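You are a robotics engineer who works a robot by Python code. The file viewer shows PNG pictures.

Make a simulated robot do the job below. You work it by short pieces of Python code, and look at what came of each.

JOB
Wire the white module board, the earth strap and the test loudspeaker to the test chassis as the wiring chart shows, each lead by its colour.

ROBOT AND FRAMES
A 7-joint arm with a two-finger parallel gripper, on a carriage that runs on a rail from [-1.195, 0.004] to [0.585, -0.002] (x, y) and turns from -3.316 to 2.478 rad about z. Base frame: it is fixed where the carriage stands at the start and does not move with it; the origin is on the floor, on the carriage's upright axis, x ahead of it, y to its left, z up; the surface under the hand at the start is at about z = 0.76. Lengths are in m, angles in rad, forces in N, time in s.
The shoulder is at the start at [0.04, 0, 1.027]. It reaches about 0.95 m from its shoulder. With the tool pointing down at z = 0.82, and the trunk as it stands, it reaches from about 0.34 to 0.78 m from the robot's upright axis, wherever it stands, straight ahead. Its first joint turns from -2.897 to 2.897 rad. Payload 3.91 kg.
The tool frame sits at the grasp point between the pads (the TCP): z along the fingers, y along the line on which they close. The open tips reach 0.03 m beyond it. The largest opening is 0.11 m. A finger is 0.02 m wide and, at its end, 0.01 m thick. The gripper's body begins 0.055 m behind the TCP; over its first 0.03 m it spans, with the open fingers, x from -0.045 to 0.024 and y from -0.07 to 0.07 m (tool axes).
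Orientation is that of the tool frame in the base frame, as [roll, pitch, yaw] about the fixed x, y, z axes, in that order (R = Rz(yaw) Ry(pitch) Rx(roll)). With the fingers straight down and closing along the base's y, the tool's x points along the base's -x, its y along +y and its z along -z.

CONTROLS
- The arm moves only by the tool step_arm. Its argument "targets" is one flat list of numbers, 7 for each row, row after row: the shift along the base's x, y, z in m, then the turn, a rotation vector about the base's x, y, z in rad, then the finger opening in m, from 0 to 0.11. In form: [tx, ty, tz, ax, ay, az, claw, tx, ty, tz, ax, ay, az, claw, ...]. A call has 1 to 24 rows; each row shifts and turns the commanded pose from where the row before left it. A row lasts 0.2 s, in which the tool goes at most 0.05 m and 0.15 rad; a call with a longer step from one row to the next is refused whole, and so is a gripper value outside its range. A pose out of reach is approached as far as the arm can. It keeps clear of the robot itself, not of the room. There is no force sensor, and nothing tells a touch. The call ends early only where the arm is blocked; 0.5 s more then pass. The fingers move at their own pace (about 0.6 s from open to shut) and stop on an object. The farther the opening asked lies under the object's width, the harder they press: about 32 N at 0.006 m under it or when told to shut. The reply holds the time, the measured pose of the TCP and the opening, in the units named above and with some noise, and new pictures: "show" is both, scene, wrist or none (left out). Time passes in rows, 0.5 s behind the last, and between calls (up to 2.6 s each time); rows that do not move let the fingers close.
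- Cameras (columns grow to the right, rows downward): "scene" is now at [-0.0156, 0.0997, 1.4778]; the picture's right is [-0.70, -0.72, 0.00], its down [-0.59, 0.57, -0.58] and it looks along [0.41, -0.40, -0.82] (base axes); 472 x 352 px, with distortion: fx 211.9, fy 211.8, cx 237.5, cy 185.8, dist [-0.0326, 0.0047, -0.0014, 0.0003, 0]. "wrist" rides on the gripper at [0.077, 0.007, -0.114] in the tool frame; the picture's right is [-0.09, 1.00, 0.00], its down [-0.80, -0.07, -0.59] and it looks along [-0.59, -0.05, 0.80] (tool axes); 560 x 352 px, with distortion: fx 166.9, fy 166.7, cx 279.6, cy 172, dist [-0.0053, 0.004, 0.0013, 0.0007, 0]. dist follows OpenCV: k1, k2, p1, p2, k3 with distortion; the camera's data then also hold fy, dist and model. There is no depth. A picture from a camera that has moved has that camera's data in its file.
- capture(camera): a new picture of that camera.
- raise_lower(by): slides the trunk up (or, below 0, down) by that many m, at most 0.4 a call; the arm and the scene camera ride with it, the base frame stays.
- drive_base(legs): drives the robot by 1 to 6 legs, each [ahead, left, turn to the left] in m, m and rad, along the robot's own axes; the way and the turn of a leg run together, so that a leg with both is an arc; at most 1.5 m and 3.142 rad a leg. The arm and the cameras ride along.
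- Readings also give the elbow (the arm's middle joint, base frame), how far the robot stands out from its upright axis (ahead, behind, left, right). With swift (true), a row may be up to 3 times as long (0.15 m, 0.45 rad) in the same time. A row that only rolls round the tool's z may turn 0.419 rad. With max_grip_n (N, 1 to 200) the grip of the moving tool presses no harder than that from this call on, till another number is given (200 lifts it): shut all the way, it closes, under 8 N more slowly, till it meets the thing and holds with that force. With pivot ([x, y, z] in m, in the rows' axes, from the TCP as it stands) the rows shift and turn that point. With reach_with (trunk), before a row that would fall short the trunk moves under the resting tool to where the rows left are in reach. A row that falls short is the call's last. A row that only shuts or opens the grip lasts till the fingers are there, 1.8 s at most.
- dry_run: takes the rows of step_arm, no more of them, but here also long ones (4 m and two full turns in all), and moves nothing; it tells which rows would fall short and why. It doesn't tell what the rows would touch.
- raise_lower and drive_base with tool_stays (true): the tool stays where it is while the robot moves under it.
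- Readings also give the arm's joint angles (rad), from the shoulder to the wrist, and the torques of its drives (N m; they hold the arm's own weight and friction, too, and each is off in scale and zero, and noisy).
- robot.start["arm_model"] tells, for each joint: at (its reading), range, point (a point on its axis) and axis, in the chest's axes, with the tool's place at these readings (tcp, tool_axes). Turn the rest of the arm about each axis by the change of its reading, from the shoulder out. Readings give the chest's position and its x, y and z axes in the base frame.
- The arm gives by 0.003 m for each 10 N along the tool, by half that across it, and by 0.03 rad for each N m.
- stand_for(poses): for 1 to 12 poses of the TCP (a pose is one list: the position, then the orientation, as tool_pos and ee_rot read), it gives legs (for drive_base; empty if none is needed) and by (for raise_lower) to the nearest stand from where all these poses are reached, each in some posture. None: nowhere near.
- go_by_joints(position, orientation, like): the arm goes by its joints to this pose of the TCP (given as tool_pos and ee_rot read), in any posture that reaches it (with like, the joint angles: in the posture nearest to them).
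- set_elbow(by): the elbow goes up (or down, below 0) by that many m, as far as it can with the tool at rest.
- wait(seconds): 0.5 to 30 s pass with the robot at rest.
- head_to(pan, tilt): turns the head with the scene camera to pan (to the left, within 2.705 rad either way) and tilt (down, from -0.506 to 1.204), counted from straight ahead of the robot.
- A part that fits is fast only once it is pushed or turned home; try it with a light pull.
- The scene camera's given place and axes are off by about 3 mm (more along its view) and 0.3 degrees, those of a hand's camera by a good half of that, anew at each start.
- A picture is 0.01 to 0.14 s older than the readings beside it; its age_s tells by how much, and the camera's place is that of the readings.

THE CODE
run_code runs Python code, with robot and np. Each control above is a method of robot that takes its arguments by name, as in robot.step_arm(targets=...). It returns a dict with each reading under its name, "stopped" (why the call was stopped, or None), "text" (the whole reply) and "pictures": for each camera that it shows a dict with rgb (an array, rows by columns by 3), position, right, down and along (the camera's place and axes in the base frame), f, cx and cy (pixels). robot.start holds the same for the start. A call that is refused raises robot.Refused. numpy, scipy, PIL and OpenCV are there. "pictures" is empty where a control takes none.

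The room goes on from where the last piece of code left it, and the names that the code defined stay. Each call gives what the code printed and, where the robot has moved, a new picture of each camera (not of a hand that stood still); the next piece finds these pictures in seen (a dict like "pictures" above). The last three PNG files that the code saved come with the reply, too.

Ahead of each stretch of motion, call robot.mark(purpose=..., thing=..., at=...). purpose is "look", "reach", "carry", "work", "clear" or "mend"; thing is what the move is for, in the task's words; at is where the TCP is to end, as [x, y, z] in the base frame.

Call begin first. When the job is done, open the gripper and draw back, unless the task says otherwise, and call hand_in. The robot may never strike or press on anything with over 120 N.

Request:
begin()

```text
The code runs in /workdir/runs/start0.
time: 0.0
tool_pos: [0.0906, -0.4225, 1.0595]
ee_rot: [-3.141, 0.001, 3.141]
gripper_width: 0.1101
joint angles: [1.555, 0.138, 0.115, 1.916, -0.017, 1.089, -1.433]
joint torques: [-0.69, -11.66, 0.42, -9.97, 0.11, 0.06, 0.03]
elbow: [0.0479, -0.0882, 1.3974]
trunk travel left (down, up): [-0.472, 0.118]
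robot x, y, heading: [0.0016, -0.0012, 0.002]
stands out: [0.795, 1.406, 0.23, 0.492]
chest position: [-0.0002, -0.001, 1.0269]
chest axes: [[1.0, 0.0, 0.0], [0.0, 1.0, 0.0], [0.0, 0.0, 1.0]]
head pan, tilt: [-0.77, 0.956]
at 0 s; pictures: scene, wrist
```

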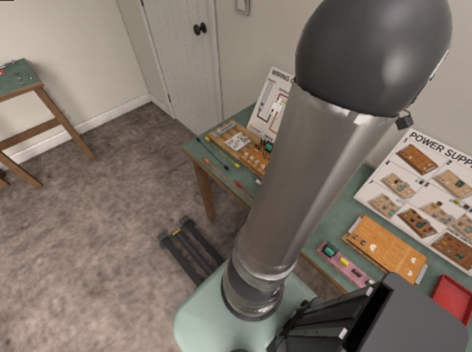

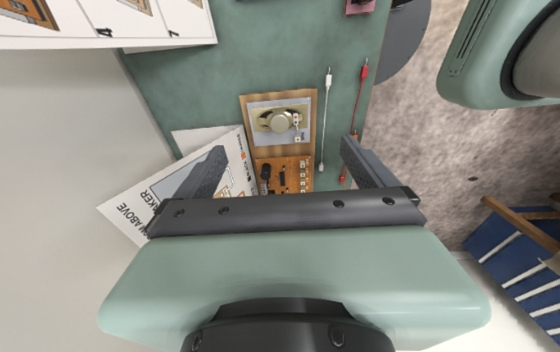

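```python
import cv2, json
from PIL import Image
s=robot.start
for k,v in s.items():
    if k!='pictures': print(k, v if k!='text' else '')
for c,p in s['pictures'].items():
    print(c,{k:v for k,v in p.items() if k!='rgb'})
def save(p,name,scale=3,box=None):
    im=p['rgb'] if isinstance(p,dict) else p
    im=np.asarray(im).astype(np.uint8)
    if box is not None: im=im[box[1]:box[3],box[0]:box[2]]
    im=cv2.resize(im,None,fx=scale,fy=scale,interpolation=cv2.INTER_CUBIC)
    Image.fromarray(im).save(name)
save(s['pictures']['scene'],'a.png',3); save(s['pictures']['wrist'],'b.png',3)
```

```text
stopped None
text 
time 0.0
tool_pos [0.0906, -0.4225, 1.0595]
ee_rot [-3.141, 0.001, 3.141]
gripper_width 0.1101
joint angles [1.555, 0.138, 0.115, 1.916, -0.017, 1.089, -1.433]
joint torques [-0.69, -11.66, 0.42, -9.97, 0.11, 0.06, 0.03]
elbow [0.0479, -0.0882, 1.3974]
trunk travel left (down, up) [-0.472, 0.118]
robot x, y, heading [0.0016, -0.0012, 0.002]
stands out [0.795, 1.406, 0.23, 0.492]
chest position [-0.0002, -0.001, 1.0269]
chest axes [[1.0, 0.0, 0.0], [0.0, 1.0, 0.0], [0.0, 0.0, 1.0]]
head pan, tilt [-0.77, 0.956]
arm_model {'at': [1.55456, 0.13718, 0.11519, 1.91655, -0.01763, 1.08874, -1.43222], 'range': [[-2.86234, 2.86234], [-1.46608, 2.05949], [-2.56563, 2.56563], [0.03491, 2.56563], [-2.86234, 2.86234], [-2.00713, 2.00713], [-3.00197, 3.00197]], 'point': [[0.04, 0.0, -0.16], [0.04, 0.0, 0.0], [0.0403, -0.0156, 0.1129], [0.0458, -0.0891, 0.3713], [0.0616, -0.2076, 0.3514], [0.0916, -0.4224, 0.2379], [0.0916, -0.4224, 0.1679]], 'axis': [[0.0, 0.0, -1.0], [0.9999, 0.0162, 0.0], [0.0022, -0.1367, 0.9906], [0.9914, 0.1299, 0.0157], [0.1223, -0.8776, -0.4635], [0.9904, 0.138, 0.0], [0.0, -0.0001, -1.0]], 'slides': [False, False, False, False, False, False, False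], 'tcp': [0.0916, -0.4225, 0.0329], 'tool_axes': [[-1.0, 0.0, 0.0], [0.0, 1.0, -0.0001], [0.0, -0.0001, -1.0]]}
scene {'position': array([-0.0156,  0.0997,  1.4778]), 'right': array([-0.6961, -0.718 ,  0.    ]), 'down': array([-0.5868,  0.5689, -0.5763]), 'along': array([ 0.4138, -0.4011, -0.8172]), 'f': 211.9, 'cx': 237.5, 'cy': 185.8, 'fy': 211.8, 'dist': array([-0.0326,  0.0047, -0.0014,  0.0003,  0.    ]), 'model': 'radial', 'age_s': 0.029}
wrist {'position': array([ 0.0152, -0.4162,  1.1739]), 'right': array([ 8.790e-02,  9.961e-01, -2.000e-04]), 'down': array([ 0.8007, -0.0705,  0.5949]), 'along': array([ 0.5926, -0.0524, -0.8038]), 'f': 166.9, 'cx': 279.6, 'cy': 172.0, 'fy': 166.7, 'dist': array([-0.0053,  0.004 ,  0.0013,  0.0007,  0.    ]), 'model': 'radial', 'age_s': 0.03}
at 0 s; pictures: a.png, b.png
```

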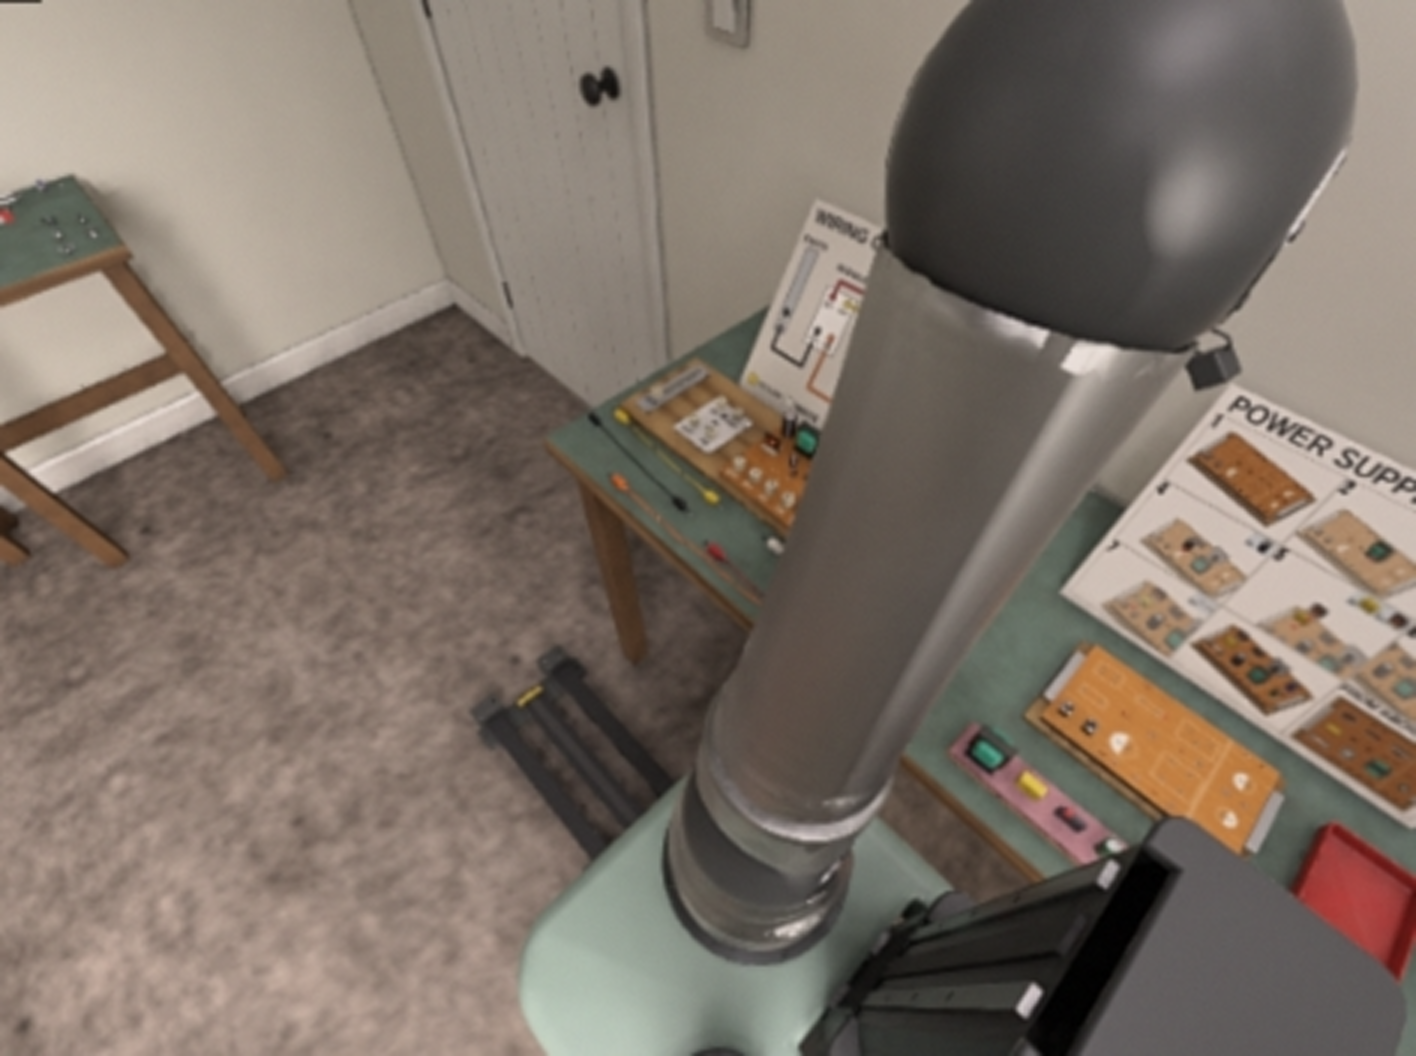

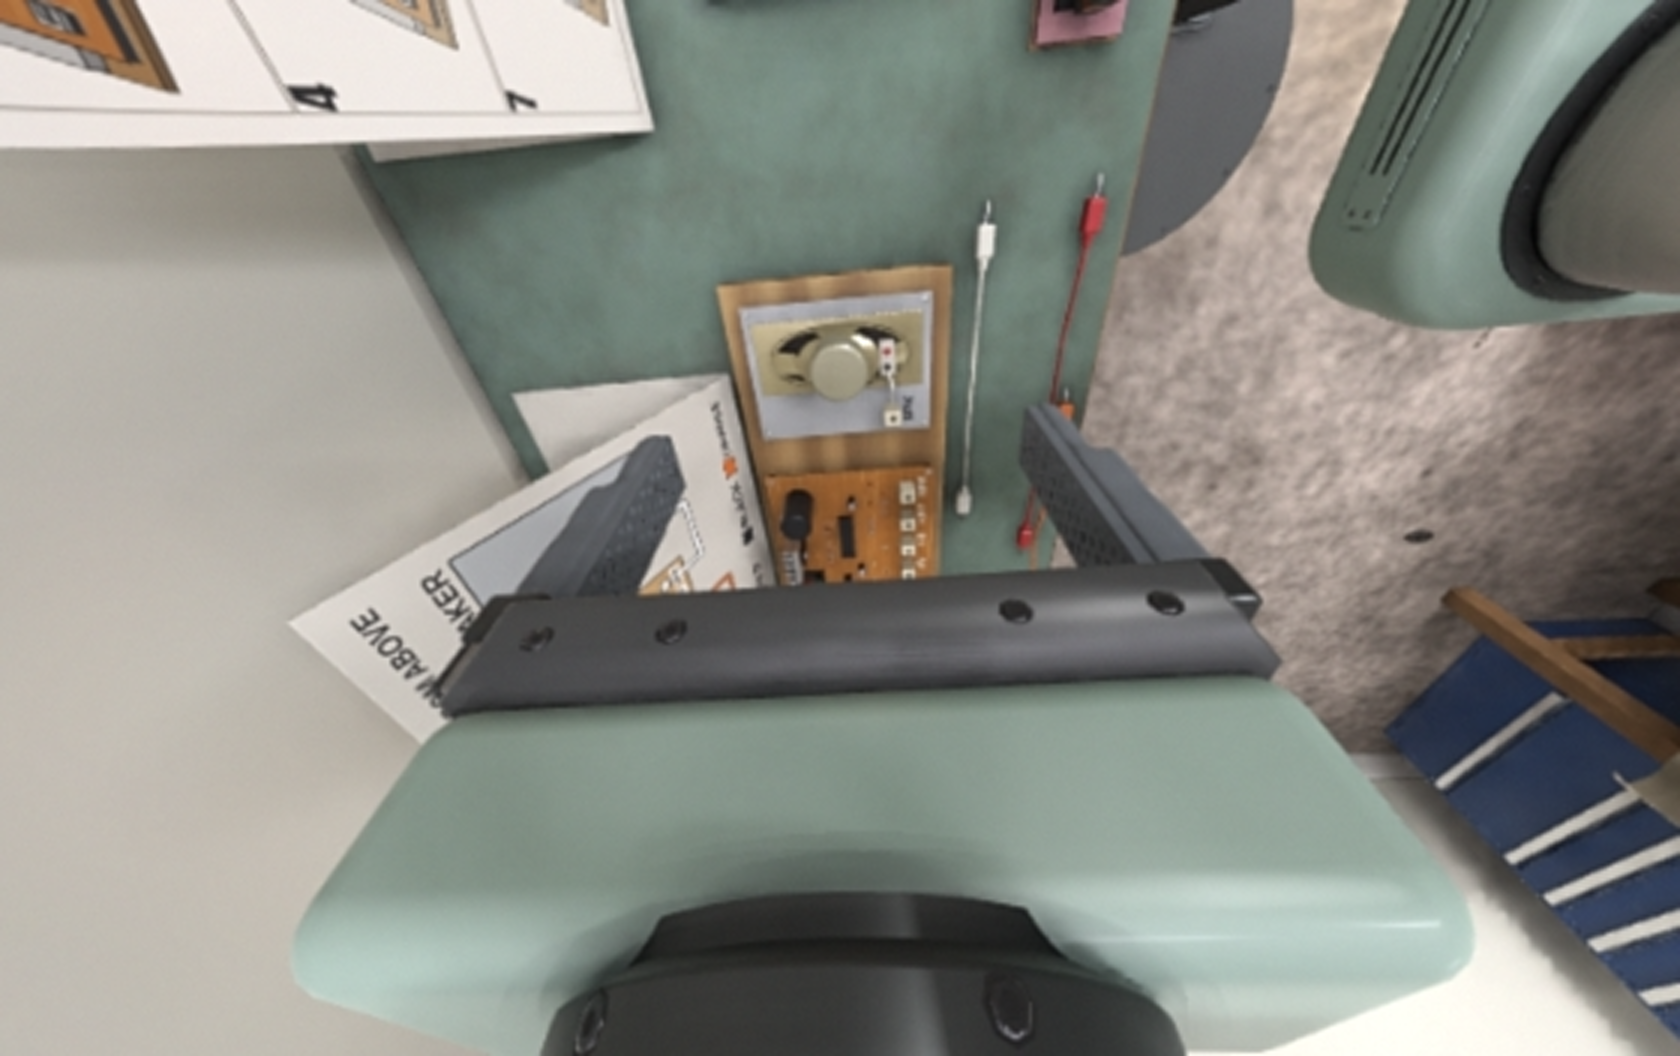

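```python
from scipy.spatial.transform import Rotation as Rot
np.set_printoptions(precision=4,suppress=True)
def Kof(p): return np.array([[p['f'],0,p['cx']],[0,p.get('fy',p['f']),p['cy']],[0,0,1.]])
def Rof(p): return np.array([p['right'],p['down'],p['along']]).T
def ray(p,u,v):
    n=cv2.undistortPoints(np.array([[[u,v]]],float),Kof(p),np.array(p['dist'],float))[0,0]
    d=Rof(p)@np.array([n[0],n[1],1.]); return d/np.linalg.norm(d)
def onz(p,u,v,z):
    d=ray(p,u,v); o=np.array(p['position']); return o+d*(z-o[2])/d[2]
def proj(p,P):
    P=np.atleast_2d(np.array(P,float)); c=(P-np.array(p['position']))@Rof(p)
    uv,_=cv2.projectPoints(c,np.zeros(3),np.zeros(3),Kof(p),np.array(p['dist'],float)); return uv[:,0]
def tri(obs):
    A=np.zeros((3,3));b=np.zeros(3)
    for p,u,v in obs:
        d=ray(p,u,v);M=np.eye(3)-np.outer(d,d);A+=M;b+=M@np.array(p['position'])
    X=np.linalg.solve(A,b)
    return X,[np.round(proj(p,X)[0]-[u,v],1) for p,u,v in obs]
def ortho(p,x0,x1,y0,y1,z,res=0.0005):
    # view from robot: image right = -x, image up = -y
    xs=np.arange(x1,x0,-res); ys=np.arange(y0,y1,res)
    X,Y=np.meshgrid(xs,ys); P=np.stack([X.ravel(),Y.ravel(),np.full(X.size,z)],1)
    c=(P-np.array(p['position']))@Rof(p)
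    x=c[:,0]/c[:,2];y=c[:,1]/c[:,2];k=p['dist'];r2=x*x+y*y
    rad=1+k[0]*r2+k[1]*r2*r2
    xd=x*rad+2*k[2]*x*y+k[3]*(r2+2*x*x); yd=y*rad+k[2]*(r2+2*y*y)+2*k[3]*x*y
    u=(xd*p['f']+p['cx']); v=(yd*p['fy']+p['cy']); u[c[:,2]<=0]=-10
    return cv2.remap(np.asarray(p['rgb']).astype(np.uint8),u.reshape(X.shape).astype(np.float32),v.reshape(X.shape).astype(np.float32),cv2.INTER_CUBIC)
S0=s['pictures']['scene'];W0=s['pictures']['wrist']
for n,(u,v) in dict(corner=(550,443),blk1=(595,420),blk2=(680,503),yel1=(622,415),yel2=(712,496),or1=(620,482),red=(716,550),wh=(775,545),boardc=(697,360),boardc2=(622,397),chartbl=(742,385),mod=(712,424)).items():
    print(n,onz(S0,u/3-.33,v/3-.33,0.76))
for n,(u,v) in dict(wh1=(987,240),wh2=(963,500),red1=(1094,213),red2=(1025,535),or2=(1066,410),b1=(718,287),b2=(951,266),chart=(728,376),edge=(1170,30)).items():
    print(n,onz(W0,u/3-.33,v/3-.33,0.76))
Image.fromarray(ortho(S0,-0.2,0.8,-0.85,-0.2,0.76,0.001)).save('a.png')
Image.fromarray(ortho(W0,-0.2,0.8,-0.85,-0.2,0.76,0.001)).save('b.png')
```

```text
corner [ 0.6899 -0.2222  0.76  ]
blk1 [ 0.6818 -0.3063  0.76  ]
blk2 [ 0.4539 -0.2867  0.76  ]
yel1 [ 0.6602 -0.3455  0.76  ]
yel2 [ 0.4308 -0.3299  0.76  ]
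or1 [ 0.5477 -0.2495  0.76  ]
red [ 0.3557 -0.2651  0.76  ]
wh [ 0.3043 -0.3306  0.76  ]
boardc [ 0.678  -0.5318  0.76  ]
boardc2 [ 0.6946 -0.3737  0.76  ]
chartbl [ 0.5751 -0.5409  0.76  ]
mod [ 0.5415 -0.437   0.76  ]
wh1 [ 0.0785 -0.314   0.76  ]
wh2 [ 0.31   -0.3182  0.76  ]
red1 [ 0.0679 -0.2398  0.76  ]
red2 [ 0.361  -0.2504  0.76  ]
or2 [ 0.2199 -0.2327  0.76  ]
b1 [ 0.0926 -0.5172  0.76  ]
b2 [ 0.0936 -0.3394  0.76  ]
chart [ 0.1628 -0.5249  0.76  ]
edge [-0.0241 -0.215   0.76  ]
at 0 s; pictures: a.png, b.png
```

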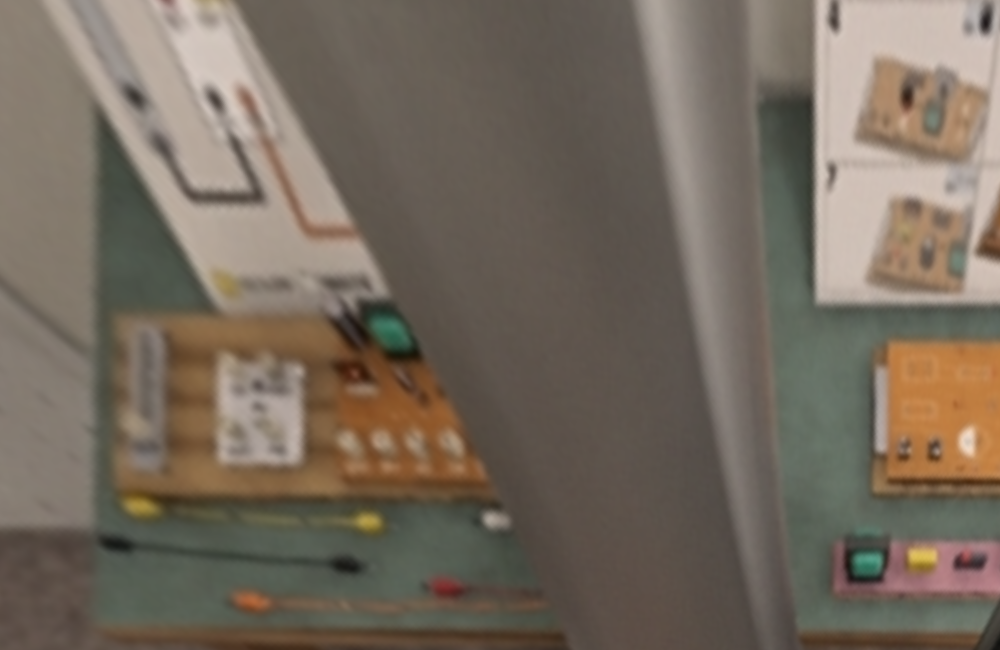

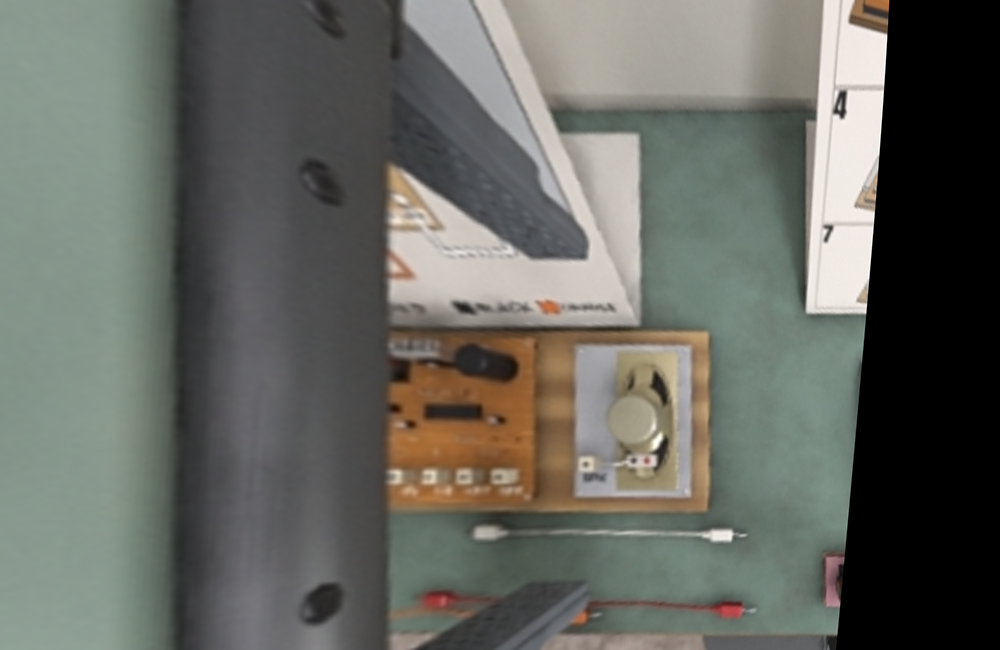

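```python
robot.mark(purpose="look",thing="wiring chart and test chassis",at=[0.0906,-0.4225,1.0595])
r=robot.drive_base(legs=[[0.38,0,0]],tool_stays=True)
print(r['text'])
r=robot.head_to(pan=-1.5,tilt=0.85)
print(r['text'])
S1=r['pictures']['scene']
print({k:v for k,v in S1.items() if k!='rgb'})
save(S1,'a.png',3)
```

```text
time: 8.3
tool_pos: [0.0891, -0.4209, 1.0609]
ee_rot: [-3.141, -0.001, 3.137]
gripper_width: 0.1101
joint angles: [2.096, 0.412, -0.185, 1.538, 0.079, 1.199, -2.295]
joint torques: [-0.84, -16.42, -0.75, -9.94, 0.09, -0.04, 0.04]
elbow: [0.3198, -0.1593, 1.3588]
trunk travel left (down, up): [-0.472, 0.118]
robot x, y, heading: [0.3767, -0.0046, -0.002]
stands out: [0.416, 1.784, 0.23, 0.491]
chest position: [0.3799, -0.0012, 1.0269]
chest axes: [[1.0, -0.0047, 0.0001], [0.0047, 1.0, -0.0001], [-0.0001, 0.0001, 1.0]]
head pan, tilt: [-0.77, 0.956]
time: 9.8
tool_pos: [0.0893, -0.421, 1.061]
ee_rot: [-3.141, -0.001, 3.137]
gripper_width: 0.1101
joint angles: [2.096, 0.412, -0.185, 1.538, 0.079, 1.199, -2.293]
joint torques: [-0.63, -16.01, -0.87, -10.37, 0.12, 0.03, 0.02]
elbow: [0.3198, -0.1593, 1.3588]
trunk travel left (down, up): [-0.472, 0.118]
robot x, y, heading: [0.3767, -0.0046, -0.002]
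stands out: [0.416, 1.784, 0.22, 0.491]
chest position: [0.38, -0.0013, 1.0269]
chest axes: [[1.0, -0.0047, 0.0], [0.0047, 1.0, 0.0], [0.0, 0.0, 1.0]]
head pan, tilt: [-1.497, 0.85]
{'position': array([0.3176, 0.0716, 1.4861]), 'right': array([-0.9976, -0.0686,  0.    ]), 'down': array([-0.0516,  0.7498, -0.6597]), 'along': array([ 0.0453, -0.6582, -0.7515]), 'f': 211.9, 'cx': 237.5, 'cy': 185.8, 'fy': 211.8, 'dist': array([-0.0326,  0.0047, -0.0014,  0.0003,  0.    ]), 'model': 'radial', 'age_s': 0.05}
at 10 s; pictures: scene, wrist, a.png
```

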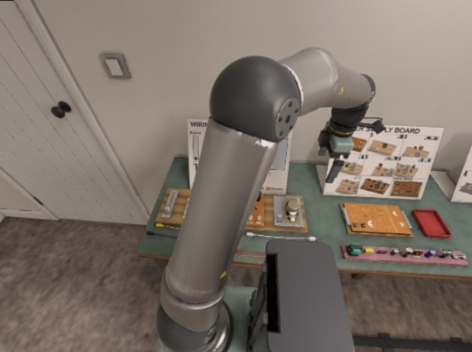

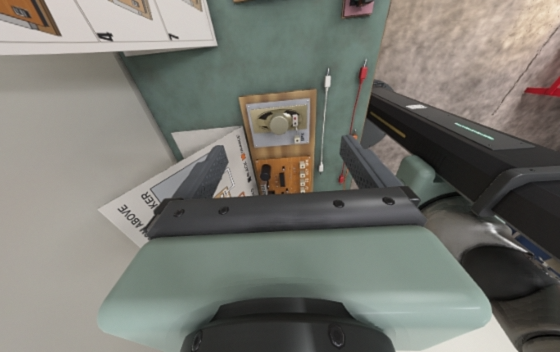

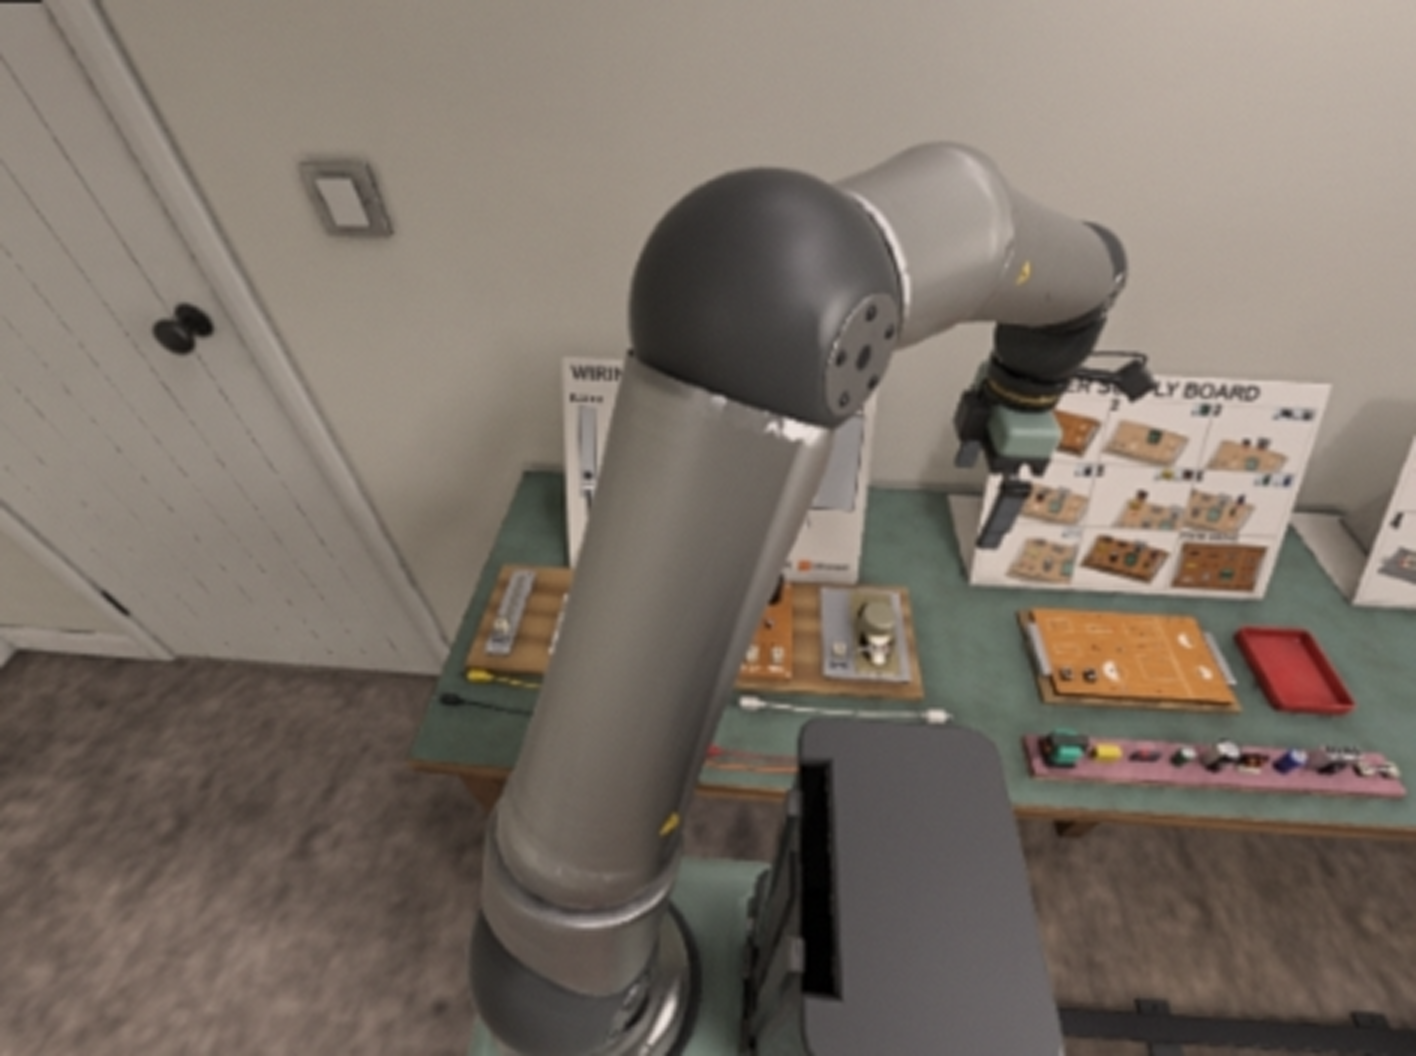

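```python
caps=[robot.capture(camera='wrist') for i in range(4)]
print(caps[0].keys()); print(caps[0]['text'])
for c in caps:
    p=c['pictures']['wrist']; print(c.get('time'),c.get('tool_pos'),c.get('ee_rot'),p['position'],p['along'],p['right'],p['age_s'])
ims=np.array([c['pictures']['wrist']['rgb'] for c in caps],float); print('noise',ims.std(0).mean())
AM=s['arm_model']
def fk(q,chest,cax=np.eye(3)):
    R=np.eye(3);t=np.zeros(3);pts=[];axs=[]
    for i in range(7):
        p=R@np.array(AM['point'][i])+t; a=R@np.array(AM['axis'][i]); a/=np.linalg.norm(a)
        Ri=Rot.from_rotvec(a*(q[i]-AM['at'][i])).as_matrix()
        pts.append(p);axs.append(a)
        R=Ri@R; t=Ri@(t-p)+p
    tcp=R@np.array(AM['tcp'])+t; Rt=R@np.array(AM['tool_axes']).T
    C=np.array(cax).T
    return C@tcp+chest, C@Rt, np.array(pts)@C.T+chest
print(fk(r['joint angles'],np.array(r['chest position']),r['chest axes']))
def RA(phi,al):
    phi=np.radians(phi);al=np.radians(al);h=np.array([np.cos(phi),np.sin(phi),0]);ez=np.array([0,0,1.])
    z=np.sin(al)*h-np.cos(al)*ez; x=np.cos(al)*h+np.sin(al)*ez
    return np.array([x,np.cross(z,x),z]).T
def eul(R): return Rot.from_matrix(R).as_euler('xyz')
def Reul(e): return Rot.from_euler('xyz',e).as_matrix()
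print(RA(180,0),eul(RA(180,0)))
Rt=Reul(s['ee_rot']); print(Rt.T@(W0['position']-np.array(s['tool_pos'])), Rt.T@Rof(W0))
```

```text
dict_keys(['stopped', 'text', 'taken', 'pictures'])
taken
None None None [ 0.0138 -0.4129  1.1736] [ 0.5914 -0.0548 -0.8046] [0.0927 0.9957 0.0003] 0.017
None None None [ 0.0138 -0.4129  1.1736] [ 0.5914 -0.0548 -0.8046] [0.0927 0.9957 0.0003] 0.017
None None None [ 0.0138 -0.4129  1.1736] [ 0.5914 -0.0548 -0.8046] [0.0927 0.9957 0.0003] 0.017
None None None [ 0.0138 -0.4129  1.1736] [ 0.5914 -0.0548 -0.8046] [0.0927 0.9957 0.0003] 0.017
noise 6.58466856429496
(array([ 0.0897, -0.4211,  1.0595]), array([[-1.    ,  0.0062, -0.0001],
       [ 0.0062,  1.    ,  0.0002],
       [ 0.0001,  0.0002, -1.    ]]), array([[ 0.42  , -0.0015,  0.8669],
       [ 0.42  , -0.0015,  1.0269],
       [ 0.397 , -0.0409,  1.1313],
       [ 0.3199, -0.1587,  1.3602],
       [ 0.2415, -0.2509,  1.3535],
       [ 0.0897, -0.4211,  1.2645],
       [ 0.0897, -0.421 ,  1.1945]]))
[[-1.  0. -0.]
 [ 0.  1.  0.]
 [ 0.  0. -1.]] [3.1416 0.     3.1416]
[ 0.0753  0.0062 -0.1145] [[-0.0873 -0.8013 -0.5918]
 [ 0.9962 -0.0704 -0.0516]
 [-0.0003 -0.5941  0.8044]]
at 10 s; pictures: none, as the robot has not moved
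```

```python
def px(u,v,sc=3,box=(0,0)): return ((u+0.5)/sc-0.5+box[0],(v+0.5)/sc-0.5+box[1])
print('chart TL',tri([(S0,*px(817,199)),(S1,*px(563,358))]))
print('chart BR',tri([(W0,*px(728,376)),(S1,*px(858,583))]))
print('board back left',tri([(S0,*px(697,360)),(S1,*px(503,567))]))
print('board front right',tri([(W0,*px(951,266)),(S1,*px(922,694))]))
print('white -x',tri([(W0,*px(987,240)),(S1,*px(936,716))]))
print('bench corner',tri([(S0,*px(550,443)),(S1,*px(413,760))]))
RM=Rt.T@Rof(W0); u_,_,vt_=np.linalg.svd(RM); RM=u_@vt_
TM=np.array([0.0765,0.007,-0.114])
def toolpose(p):
    u_,_,vt_=np.linalg.svd(Rof(p)); R=(u_@vt_)@RM.T; return np.array(p['position'])-R@TM,R
PICS={}
def snap(name,n=12,cam='wrist'):
    cs=[robot.capture(camera=cam)['pictures'][cam] for i in range(n)]
    p=dict(cs[-1]); p['rgb']=np.mean([c['rgb'] for c in cs],0); PICS[name]=p; return p
LOG=[]
class ST: pass
st=ST(); st.p,st.R=toolpose(caps[-1]['pictures']['wrist']); st.g=0.11
from scipy.interpolate import PchipInterpolator
def plan(wps,vmax=0.042,wmax=0.135,p0=None,R0=None,g0=None,smooth=True):
    """wps: list of (pos,R,grip[,vmax]); returns absolute poses per row"""
    P=[st.p if p0 is None else p0];Rs=[st.R if R0 is None else R0];G=[st.g if g0 is None else g0];T=[0.]
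    for w in wps:
        v=w[3] if len(w)>3 else vmax
        d=np.linalg.norm(np.array(w[0])-P[-1]);a=Rot.from_matrix(w[1]@Rs[-1].T).magnitude()
        T.append(T[-1]+max(d/v,a/wmax,0.5));P.append(np.array(w[0],float));Rs.append(w[1]);G.append(w[2])
    from scipy.spatial.transform import Slerp
    sl=Slerp(T,Rot.from_matrix(np.array(Rs)))
    f=PchipInterpolator(T,np.array(P)) if smooth and len(T)>2 else (lambda t:np.array([np.interp(t,T,np.array(P)[:,k]) for k in range(3)]).T)
    n=int(np.ceil(T[-1]-1e-6))
    while True:
        ts=np.linspace(0,T[-1],n+1); pp=f(ts)
        if np.linalg.norm(np.diff(pp,axis=0),axis=1).max()<0.0495: break
        n+=1
    return [(pp[i],sl(ts[i]).as_matrix(),float(np.interp(ts[i],T,G))) for i in range(1,n+1)]
def rows_of(poses,p0=None,R0=None):
    p=st.p if p0 is None else p0;R=st.R if R0 is None else R0;out=[]
    for q,Q,g in poses:
        out+=list(map(float,q-p))+list(map(float,Rot.from_matrix(Q@R.T).as_rotvec()))+[float(np.clip(g,0,0.11))];p,R=q,Q
    return out
def dry(poses):
    if len(poses)>24:
        idx=np.unique(np.round(np.linspace(0,len(poses)-1,24)).astype(int)); poses=[poses[i] for i in idx]
    d=robot.dry_run(targets=rows_of(poses)); print('dry',len(poses),d['text']); return d
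def run(poses,**kw):
    global r
    for i in range(0,len(poses),24):
        ch=poses[i:i+24]; last=i+24>=len(poses)
        r=robot.step_arm(targets=rows_of(ch),show='wrist' if last else 'none',**kw)
        st.p,st.R,st.g=ch[-1][0].copy(),ch[-1][1].copy(),ch[-1][2]
        LOG.append(r)
        if r['stopped']:
            print('STOPPED',r['stopped']); print(r['text'])
            st.p,st.R=toolpose(robot.capture(camera='wrist')['pictures']['wrist']); return r
    tp,tR=toolpose(r['pictures']['wrist'])
    print('t',r['time'],'cmd',st.p,'cam-tool',tp,'read',r['tool_pos'],'roterr',Rot.from_matrix(tR@st.R.T).as_rotvec(),'w',r['gripper_width'])
    print(' q',r['joint angles'],'tau',r['joint torques'],'elbow',r['elbow'],'chest',r['chest position'])
    return r
ps=plan([([0.35,-0.455,0.995],RA(90,-48),0.11)])
dry(ps)
```

```text
chart TL (array([ 0.5735, -0.6827,  1.0226]), [array([-0.2,  0.4]), array([ 0. , -0.5])])
chart BR (array([ 0.1527, -0.5168,  0.781 ]), [array([ 0.8, -1.2]), array([-0.5, -0.7])])
board back left (array([ 0.6778, -0.5293,  0.759 ]), [array([-0.3,  0.4]), array([ 0.1, -0.6])])
board front right (array([ 0.0872, -0.3413,  0.7798]), [array([ 0.9, -1.5]), array([-0.8, -0.5])])
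white -x (array([ 0.073 , -0.3153,  0.7738]), [array([ 1.2, -1.9]), array([-1. , -0.6])])
bench corner (array([ 0.7099, -0.2289,  0.7392]), [array([-0.4,  0.3]), array([ 0.2, -0.7])])
dry 13 every row is in reach
at 10 s; pictures: scene, wrist
```

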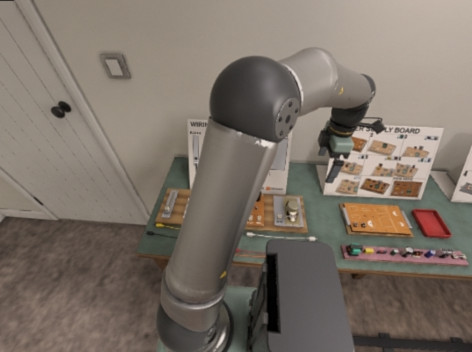

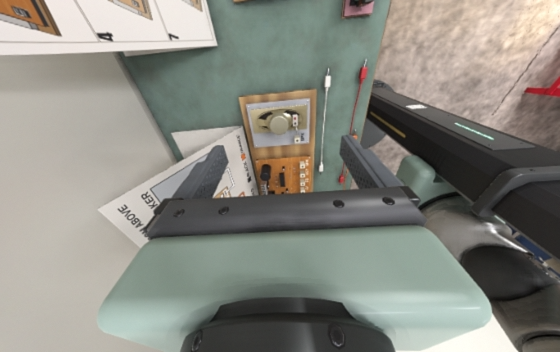

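```python
robot.mark(purpose="look",thing="wiring chart",at=[0.35,-0.455,0.995])
run(ps)
p=snap('chart')
save(p,'a.png',4,(100,0,460,230))
```

```text
t 12.8 cmd [ 0.35  -0.455  0.995] cam-tool [ 0.348  -0.4559  0.9943] read [0.3477, -0.4558, 0.9956] roterr [ 0.0012  0.0042 -0.0049] w 0.1101
 q [1.785, 0.084, -0.009, 2.435, 2.449, 0.257, -2.62] tau [-0.35, -10.01, 0.27, -8.56, 0.16, 0.91, 0.07] elbow [0.4032, -0.068, 1.4046] chest [0.3799, -0.0012, 1.0269]
at 13 s; pictures: scene, wrist, a.png
```

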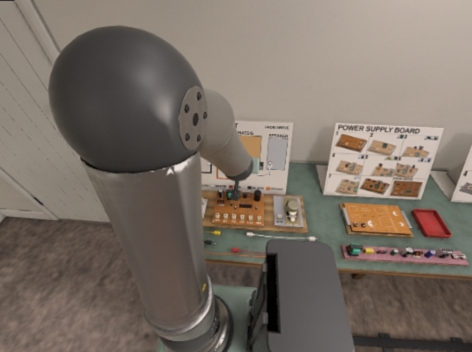

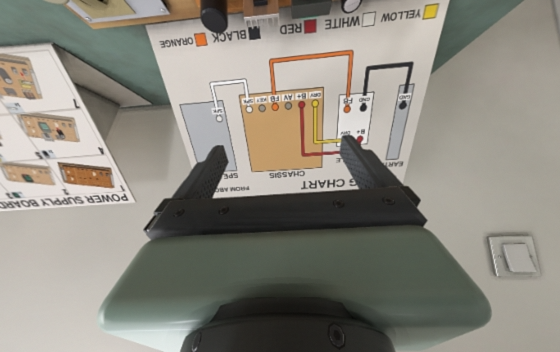

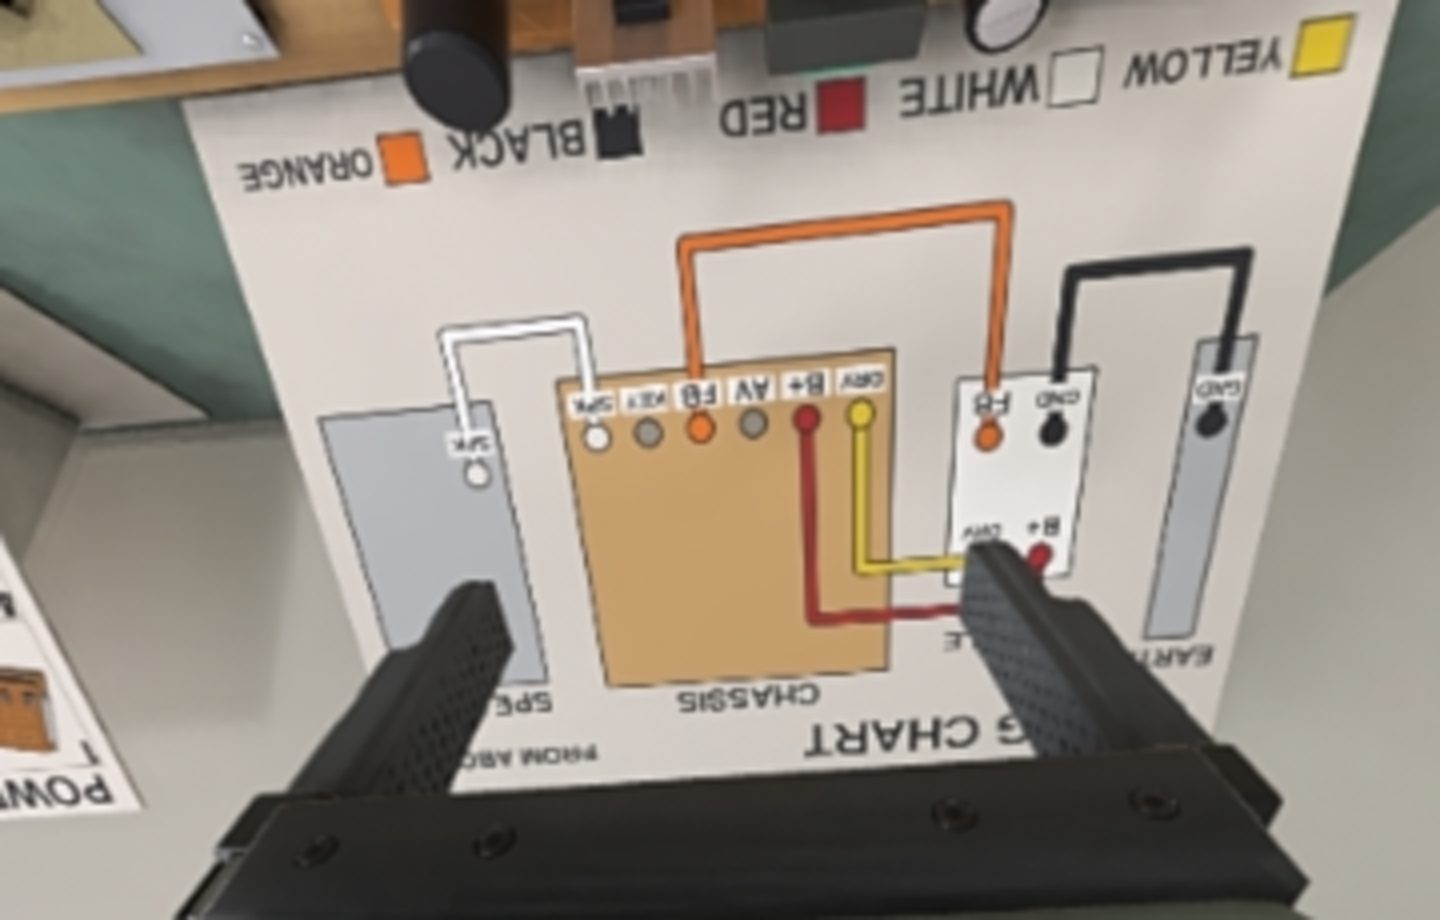

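```python
S2=snap('s2',20,'scene')
save(S2,'a.png',8,(190,165,335,275))
S0m=S0
Image.fromarray(ortho(S2,0.0,0.75,-0.6,-0.18,0.77,0.0005)).save('b.png')
```

```text
at 13 s; pictures: a.png, b.png
```

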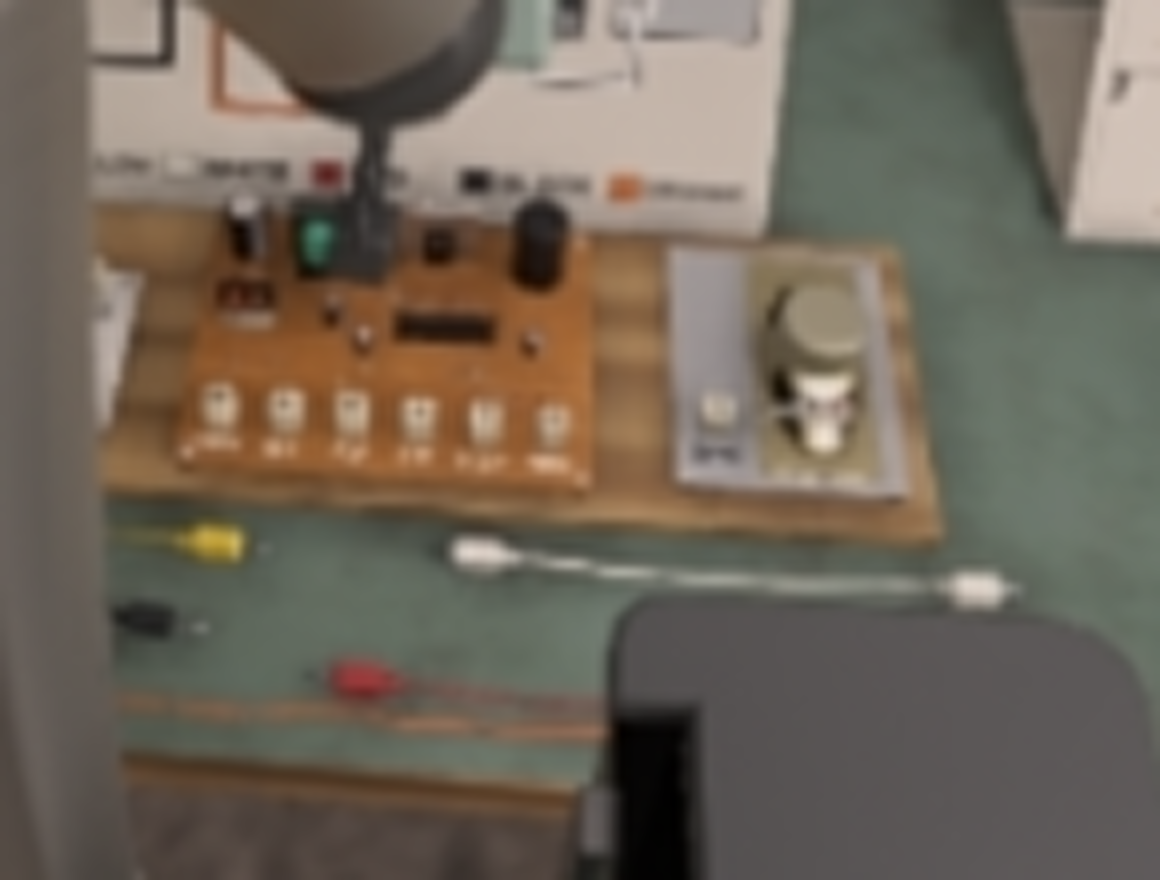

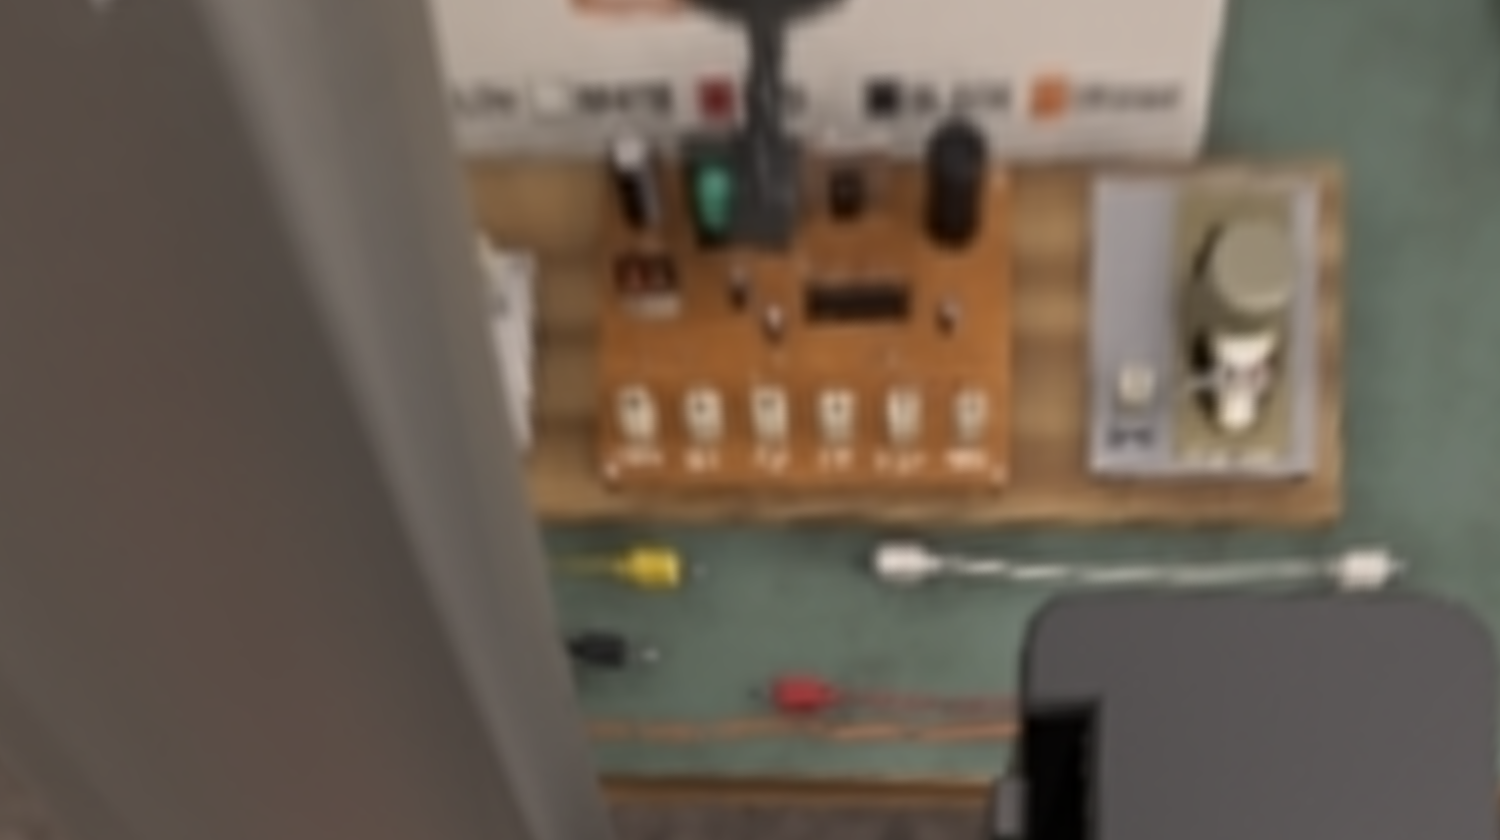

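```python
def fkj(q,chest):
    R=np.eye(3);t=np.zeros(3);pts=[];axs=[]
    for i in range(7):
        p=R@np.array(AM['point'][i])+t; a=R@np.array(AM['axis'][i]); a/=np.linalg.norm(a)
        Ri=Rot.from_rotvec(a*(q[i]-AM['at'][i])).as_matrix()
        pts.append(p);axs.append(a);R=Ri@R; t=Ri@(t-p)+p
    tcp=R@np.array(AM['tcp'])+t; Rt_=R@np.array(AM['tool_axes']).T
    J=np.array([np.r_[np.cross(a,tcp-p),a] for a,p in zip(axs,pts)]).T
    return tcp+chest,Rt_,J,np.array(pts)+chest
def sim(poses,q0=None,chest=None,show=3):
    q=np.array(r['joint angles'] if q0 is None else q0,float); chest=np.array(r['chest position'] if chest is None else chest)
    for k,(P,R,g) in enumerate(poses):
        qp=q.copy()
        for it in range(30):
            t,Rc,J,pts=fkj(q,chest); e=np.r_[P-t,Rot.from_matrix(R@Rc.T).as_rotvec()]
            if np.linalg.norm(e)<1e-4:break
            dq=J.T@np.linalg.solve(J@J.T+1e-4*np.eye(6),e); q+=dq*min(1,0.1/np.abs(dq).max())
            N=np.eye(7)-np.linalg.pinv(J)@J; q+=N@(np.array([0,0,-q[2],0,0,0,0]))*0.05*(it<5)
        if show and (k%show==0 or k==len(poses)-1): print(k,np.round(q,2),'dq',round(np.abs(q-qp).max(),2),'wrist',np.round(pts[5],2),'elb',np.round(pts[3],2))
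    return q
ps=plan([([0.49,-0.335,0.90],RA(180,45),0.04)])
q1=sim(ps); dry(ps)
ps2=plan([([0.44,-0.317,0.79],RA(180,45),0.04),([0.41,-0.30,0.85],RA(170,10),0.04),([0.42,-0.375,0.83],RA(135,-45),0.04)],p0=ps[-1][0],R0=ps[-1][1])
q2=sim(ps2,q1)
ps3=plan([([0.55,-0.32,0.9],RA(60,0),0.04),([0.57,-0.32,0.79],RA(0,45),0.04),([0.55,-0.36,0.88],RA(20,0),0.04),([0.525,-0.46,0.83],RA(45,-45),0.04)],p0=ps2[-1][0],R0=ps2[-1][1])
q3=sim(ps3,q2)
dry(ps+ps2)
```

```text
0 [ 1.8   0.07  0.04  2.43  2.26  0.17 -2.52] dq 0.19 wrist [ 0.36 -0.31  1.14] elb [ 0.41 -0.06  1.4 ]
3 [ 1.16  0.08 -0.5   2.39  0.16  0.15 -0.64] dq 0.53 wrist [ 0.4  -0.32  1.15] elb [ 0.43 -0.07  1.4 ]
6 [ 0.98  0.13 -0.54  2.35 -0.35  0.39 -0.32] dq 0.09 wrist [ 0.45 -0.34  1.14] elb [ 0.45 -0.08  1.4 ]
9 [ 0.94  0.22 -0.42  2.3  -0.51  0.62 -0.33] dq 0.08 wrist [ 0.51 -0.35  1.13] elb [ 0.48 -0.1   1.39]
12 [ 0.89  0.33 -0.3   2.26 -0.6   0.84 -0.41] dq 0.07 wrist [ 0.57 -0.35  1.09] elb [ 0.51 -0.13  1.37]
15 [ 0.83  0.47 -0.19  2.22 -0.67  1.04 -0.5 ] dq 0.06 wrist [ 0.63 -0.33  1.04] elb [ 0.55 -0.16  1.35]
dry 16 every row is in reach
0 [ 0.85  0.57 -0.2   2.26 -0.72  0.92 -0.42] dq 0.12 wrist [ 0.62 -0.33  1.  ] elb [ 0.57 -0.18  1.33]
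3 [ 0.9   0.71 -0.23  2.33 -0.85  0.69 -0.27] dq 0.05 wrist [ 0.58 -0.32  0.94] elb [ 0.59 -0.22  1.29]
6 [ 1.17  0.45 -0.15  2.45 -0.76  0.51 -0.48] dq 0.11 wrist [ 0.5  -0.31  1.01] elb [ 0.49 -0.19  1.35]
9 [ 1.56  0.29  0.05  2.51 -0.39  0.39 -0.95] dq 0.14 wrist [ 0.44 -0.3   1.05] elb [ 0.42 -0.15  1.38]
12 [ 2.02  0.29  0.36  2.55  0.07  0.21 -1.38] dq 0.2 wrist [ 0.39 -0.29  1.05] elb [ 0.37 -0.14  1.38]
15 [ 2.62  0.49  0.86  2.57  0.37  0.06 -1.68] dq 0.17 wrist [ 0.35 -0.27  1.03] elb [ 0.26 -0.13  1.35]
18 [ 2.87  0.86  1.05  2.55  0.33 -0.13 -1.7 ] dq 0.13 wrist [ 0.32 -0.27  0.99] elb [ 0.14 -0.11  1.26]
19 [ 2.91  0.99  1.07  2.53  0.29 -0.19 -1.7 ] dq 0.14 wrist [ 0.32 -0.27  0.97] elb [ 0.11 -0.11  1.22]
0 [ 2.86  0.89  1.12  2.59  0.41 -0.27 -1.57] dq 0.13 wrist [ 0.35 -0.27  1.  ] elb [ 0.13 -0.12  1.25]
3 [ 2.62  0.52  1.19  2.64  0.85 -0.28 -1.19] dq 0.16 wrist [ 0.43 -0.26  1.05] elb [ 0.26 -0.13  1.35]
6 [ 2.2   0.24  0.96  2.55  2.19 -0.22 -1.89] dq 0.36 wrist [ 0.5  -0.27  1.09] elb [ 0.38 -0.11  1.39]
9 [ 2.    0.28  0.89  2.42  2.64 -0.51 -1.89] dq 0.13 wrist [ 0.54 -0.3   1.1 ] elb [ 0.39 -0.13  1.39]
12 [ 1.95  0.35  0.78  2.35  2.97 -0.55 -1.92] dq 0.11 wrist [ 0.53 -0.33  1.09] elb [ 0.39 -0.16  1.37]
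15 [ 2.06  0.55  0.77  2.38  3.23 -0.38 -1.99] dq 0.08 wrist [ 0.49 -0.34  1.03] elb [ 0.34 -0.21  1.34]
18 [ 2.25  0.84  0.84  2.4   3.4  -0.19 -2.06] dq 0.1 wrist [ 0.45 -0.33  0.96] elb [ 0.25 -0.25  1.26]
21 [ 2.26  0.86  0.84  2.42  3.5  -0.13 -2.03] dq 0.15 wrist [ 0.45 -0.33  0.96] elb [ 0.25 -0.25  1.25]
24 [ 1.75  0.42  0.46  2.35  3.41 -0.39 -1.8 ] dq 0.2 wrist [ 0.5  -0.35  1.05] elb [ 0.4  -0.19  1.36]
27 [ 1.27  0.35  0.09  2.25  2.92 -0.54 -1.39] dq 0.17 wrist [ 0.56 -0.36  1.08] elb [ 0.47 -0.16  1.37]
30 [ 0.93  0.44 -0.17  2.22  2.38 -0.52 -0.99] dq 0.19 wrist [ 0.6  -0.35  1.05] elb [ 0.53 -0.16  1.35]
33 [ 0.7   0.7  -0.4   2.16  1.81 -0.53 -0.52] dq 0.19 wrist [ 0.63 -0.36  0.97] elb [ 0.62 -0.19  1.29]
dry 24 every row is in reach
at 13 s; pictures: scene, wrist
```

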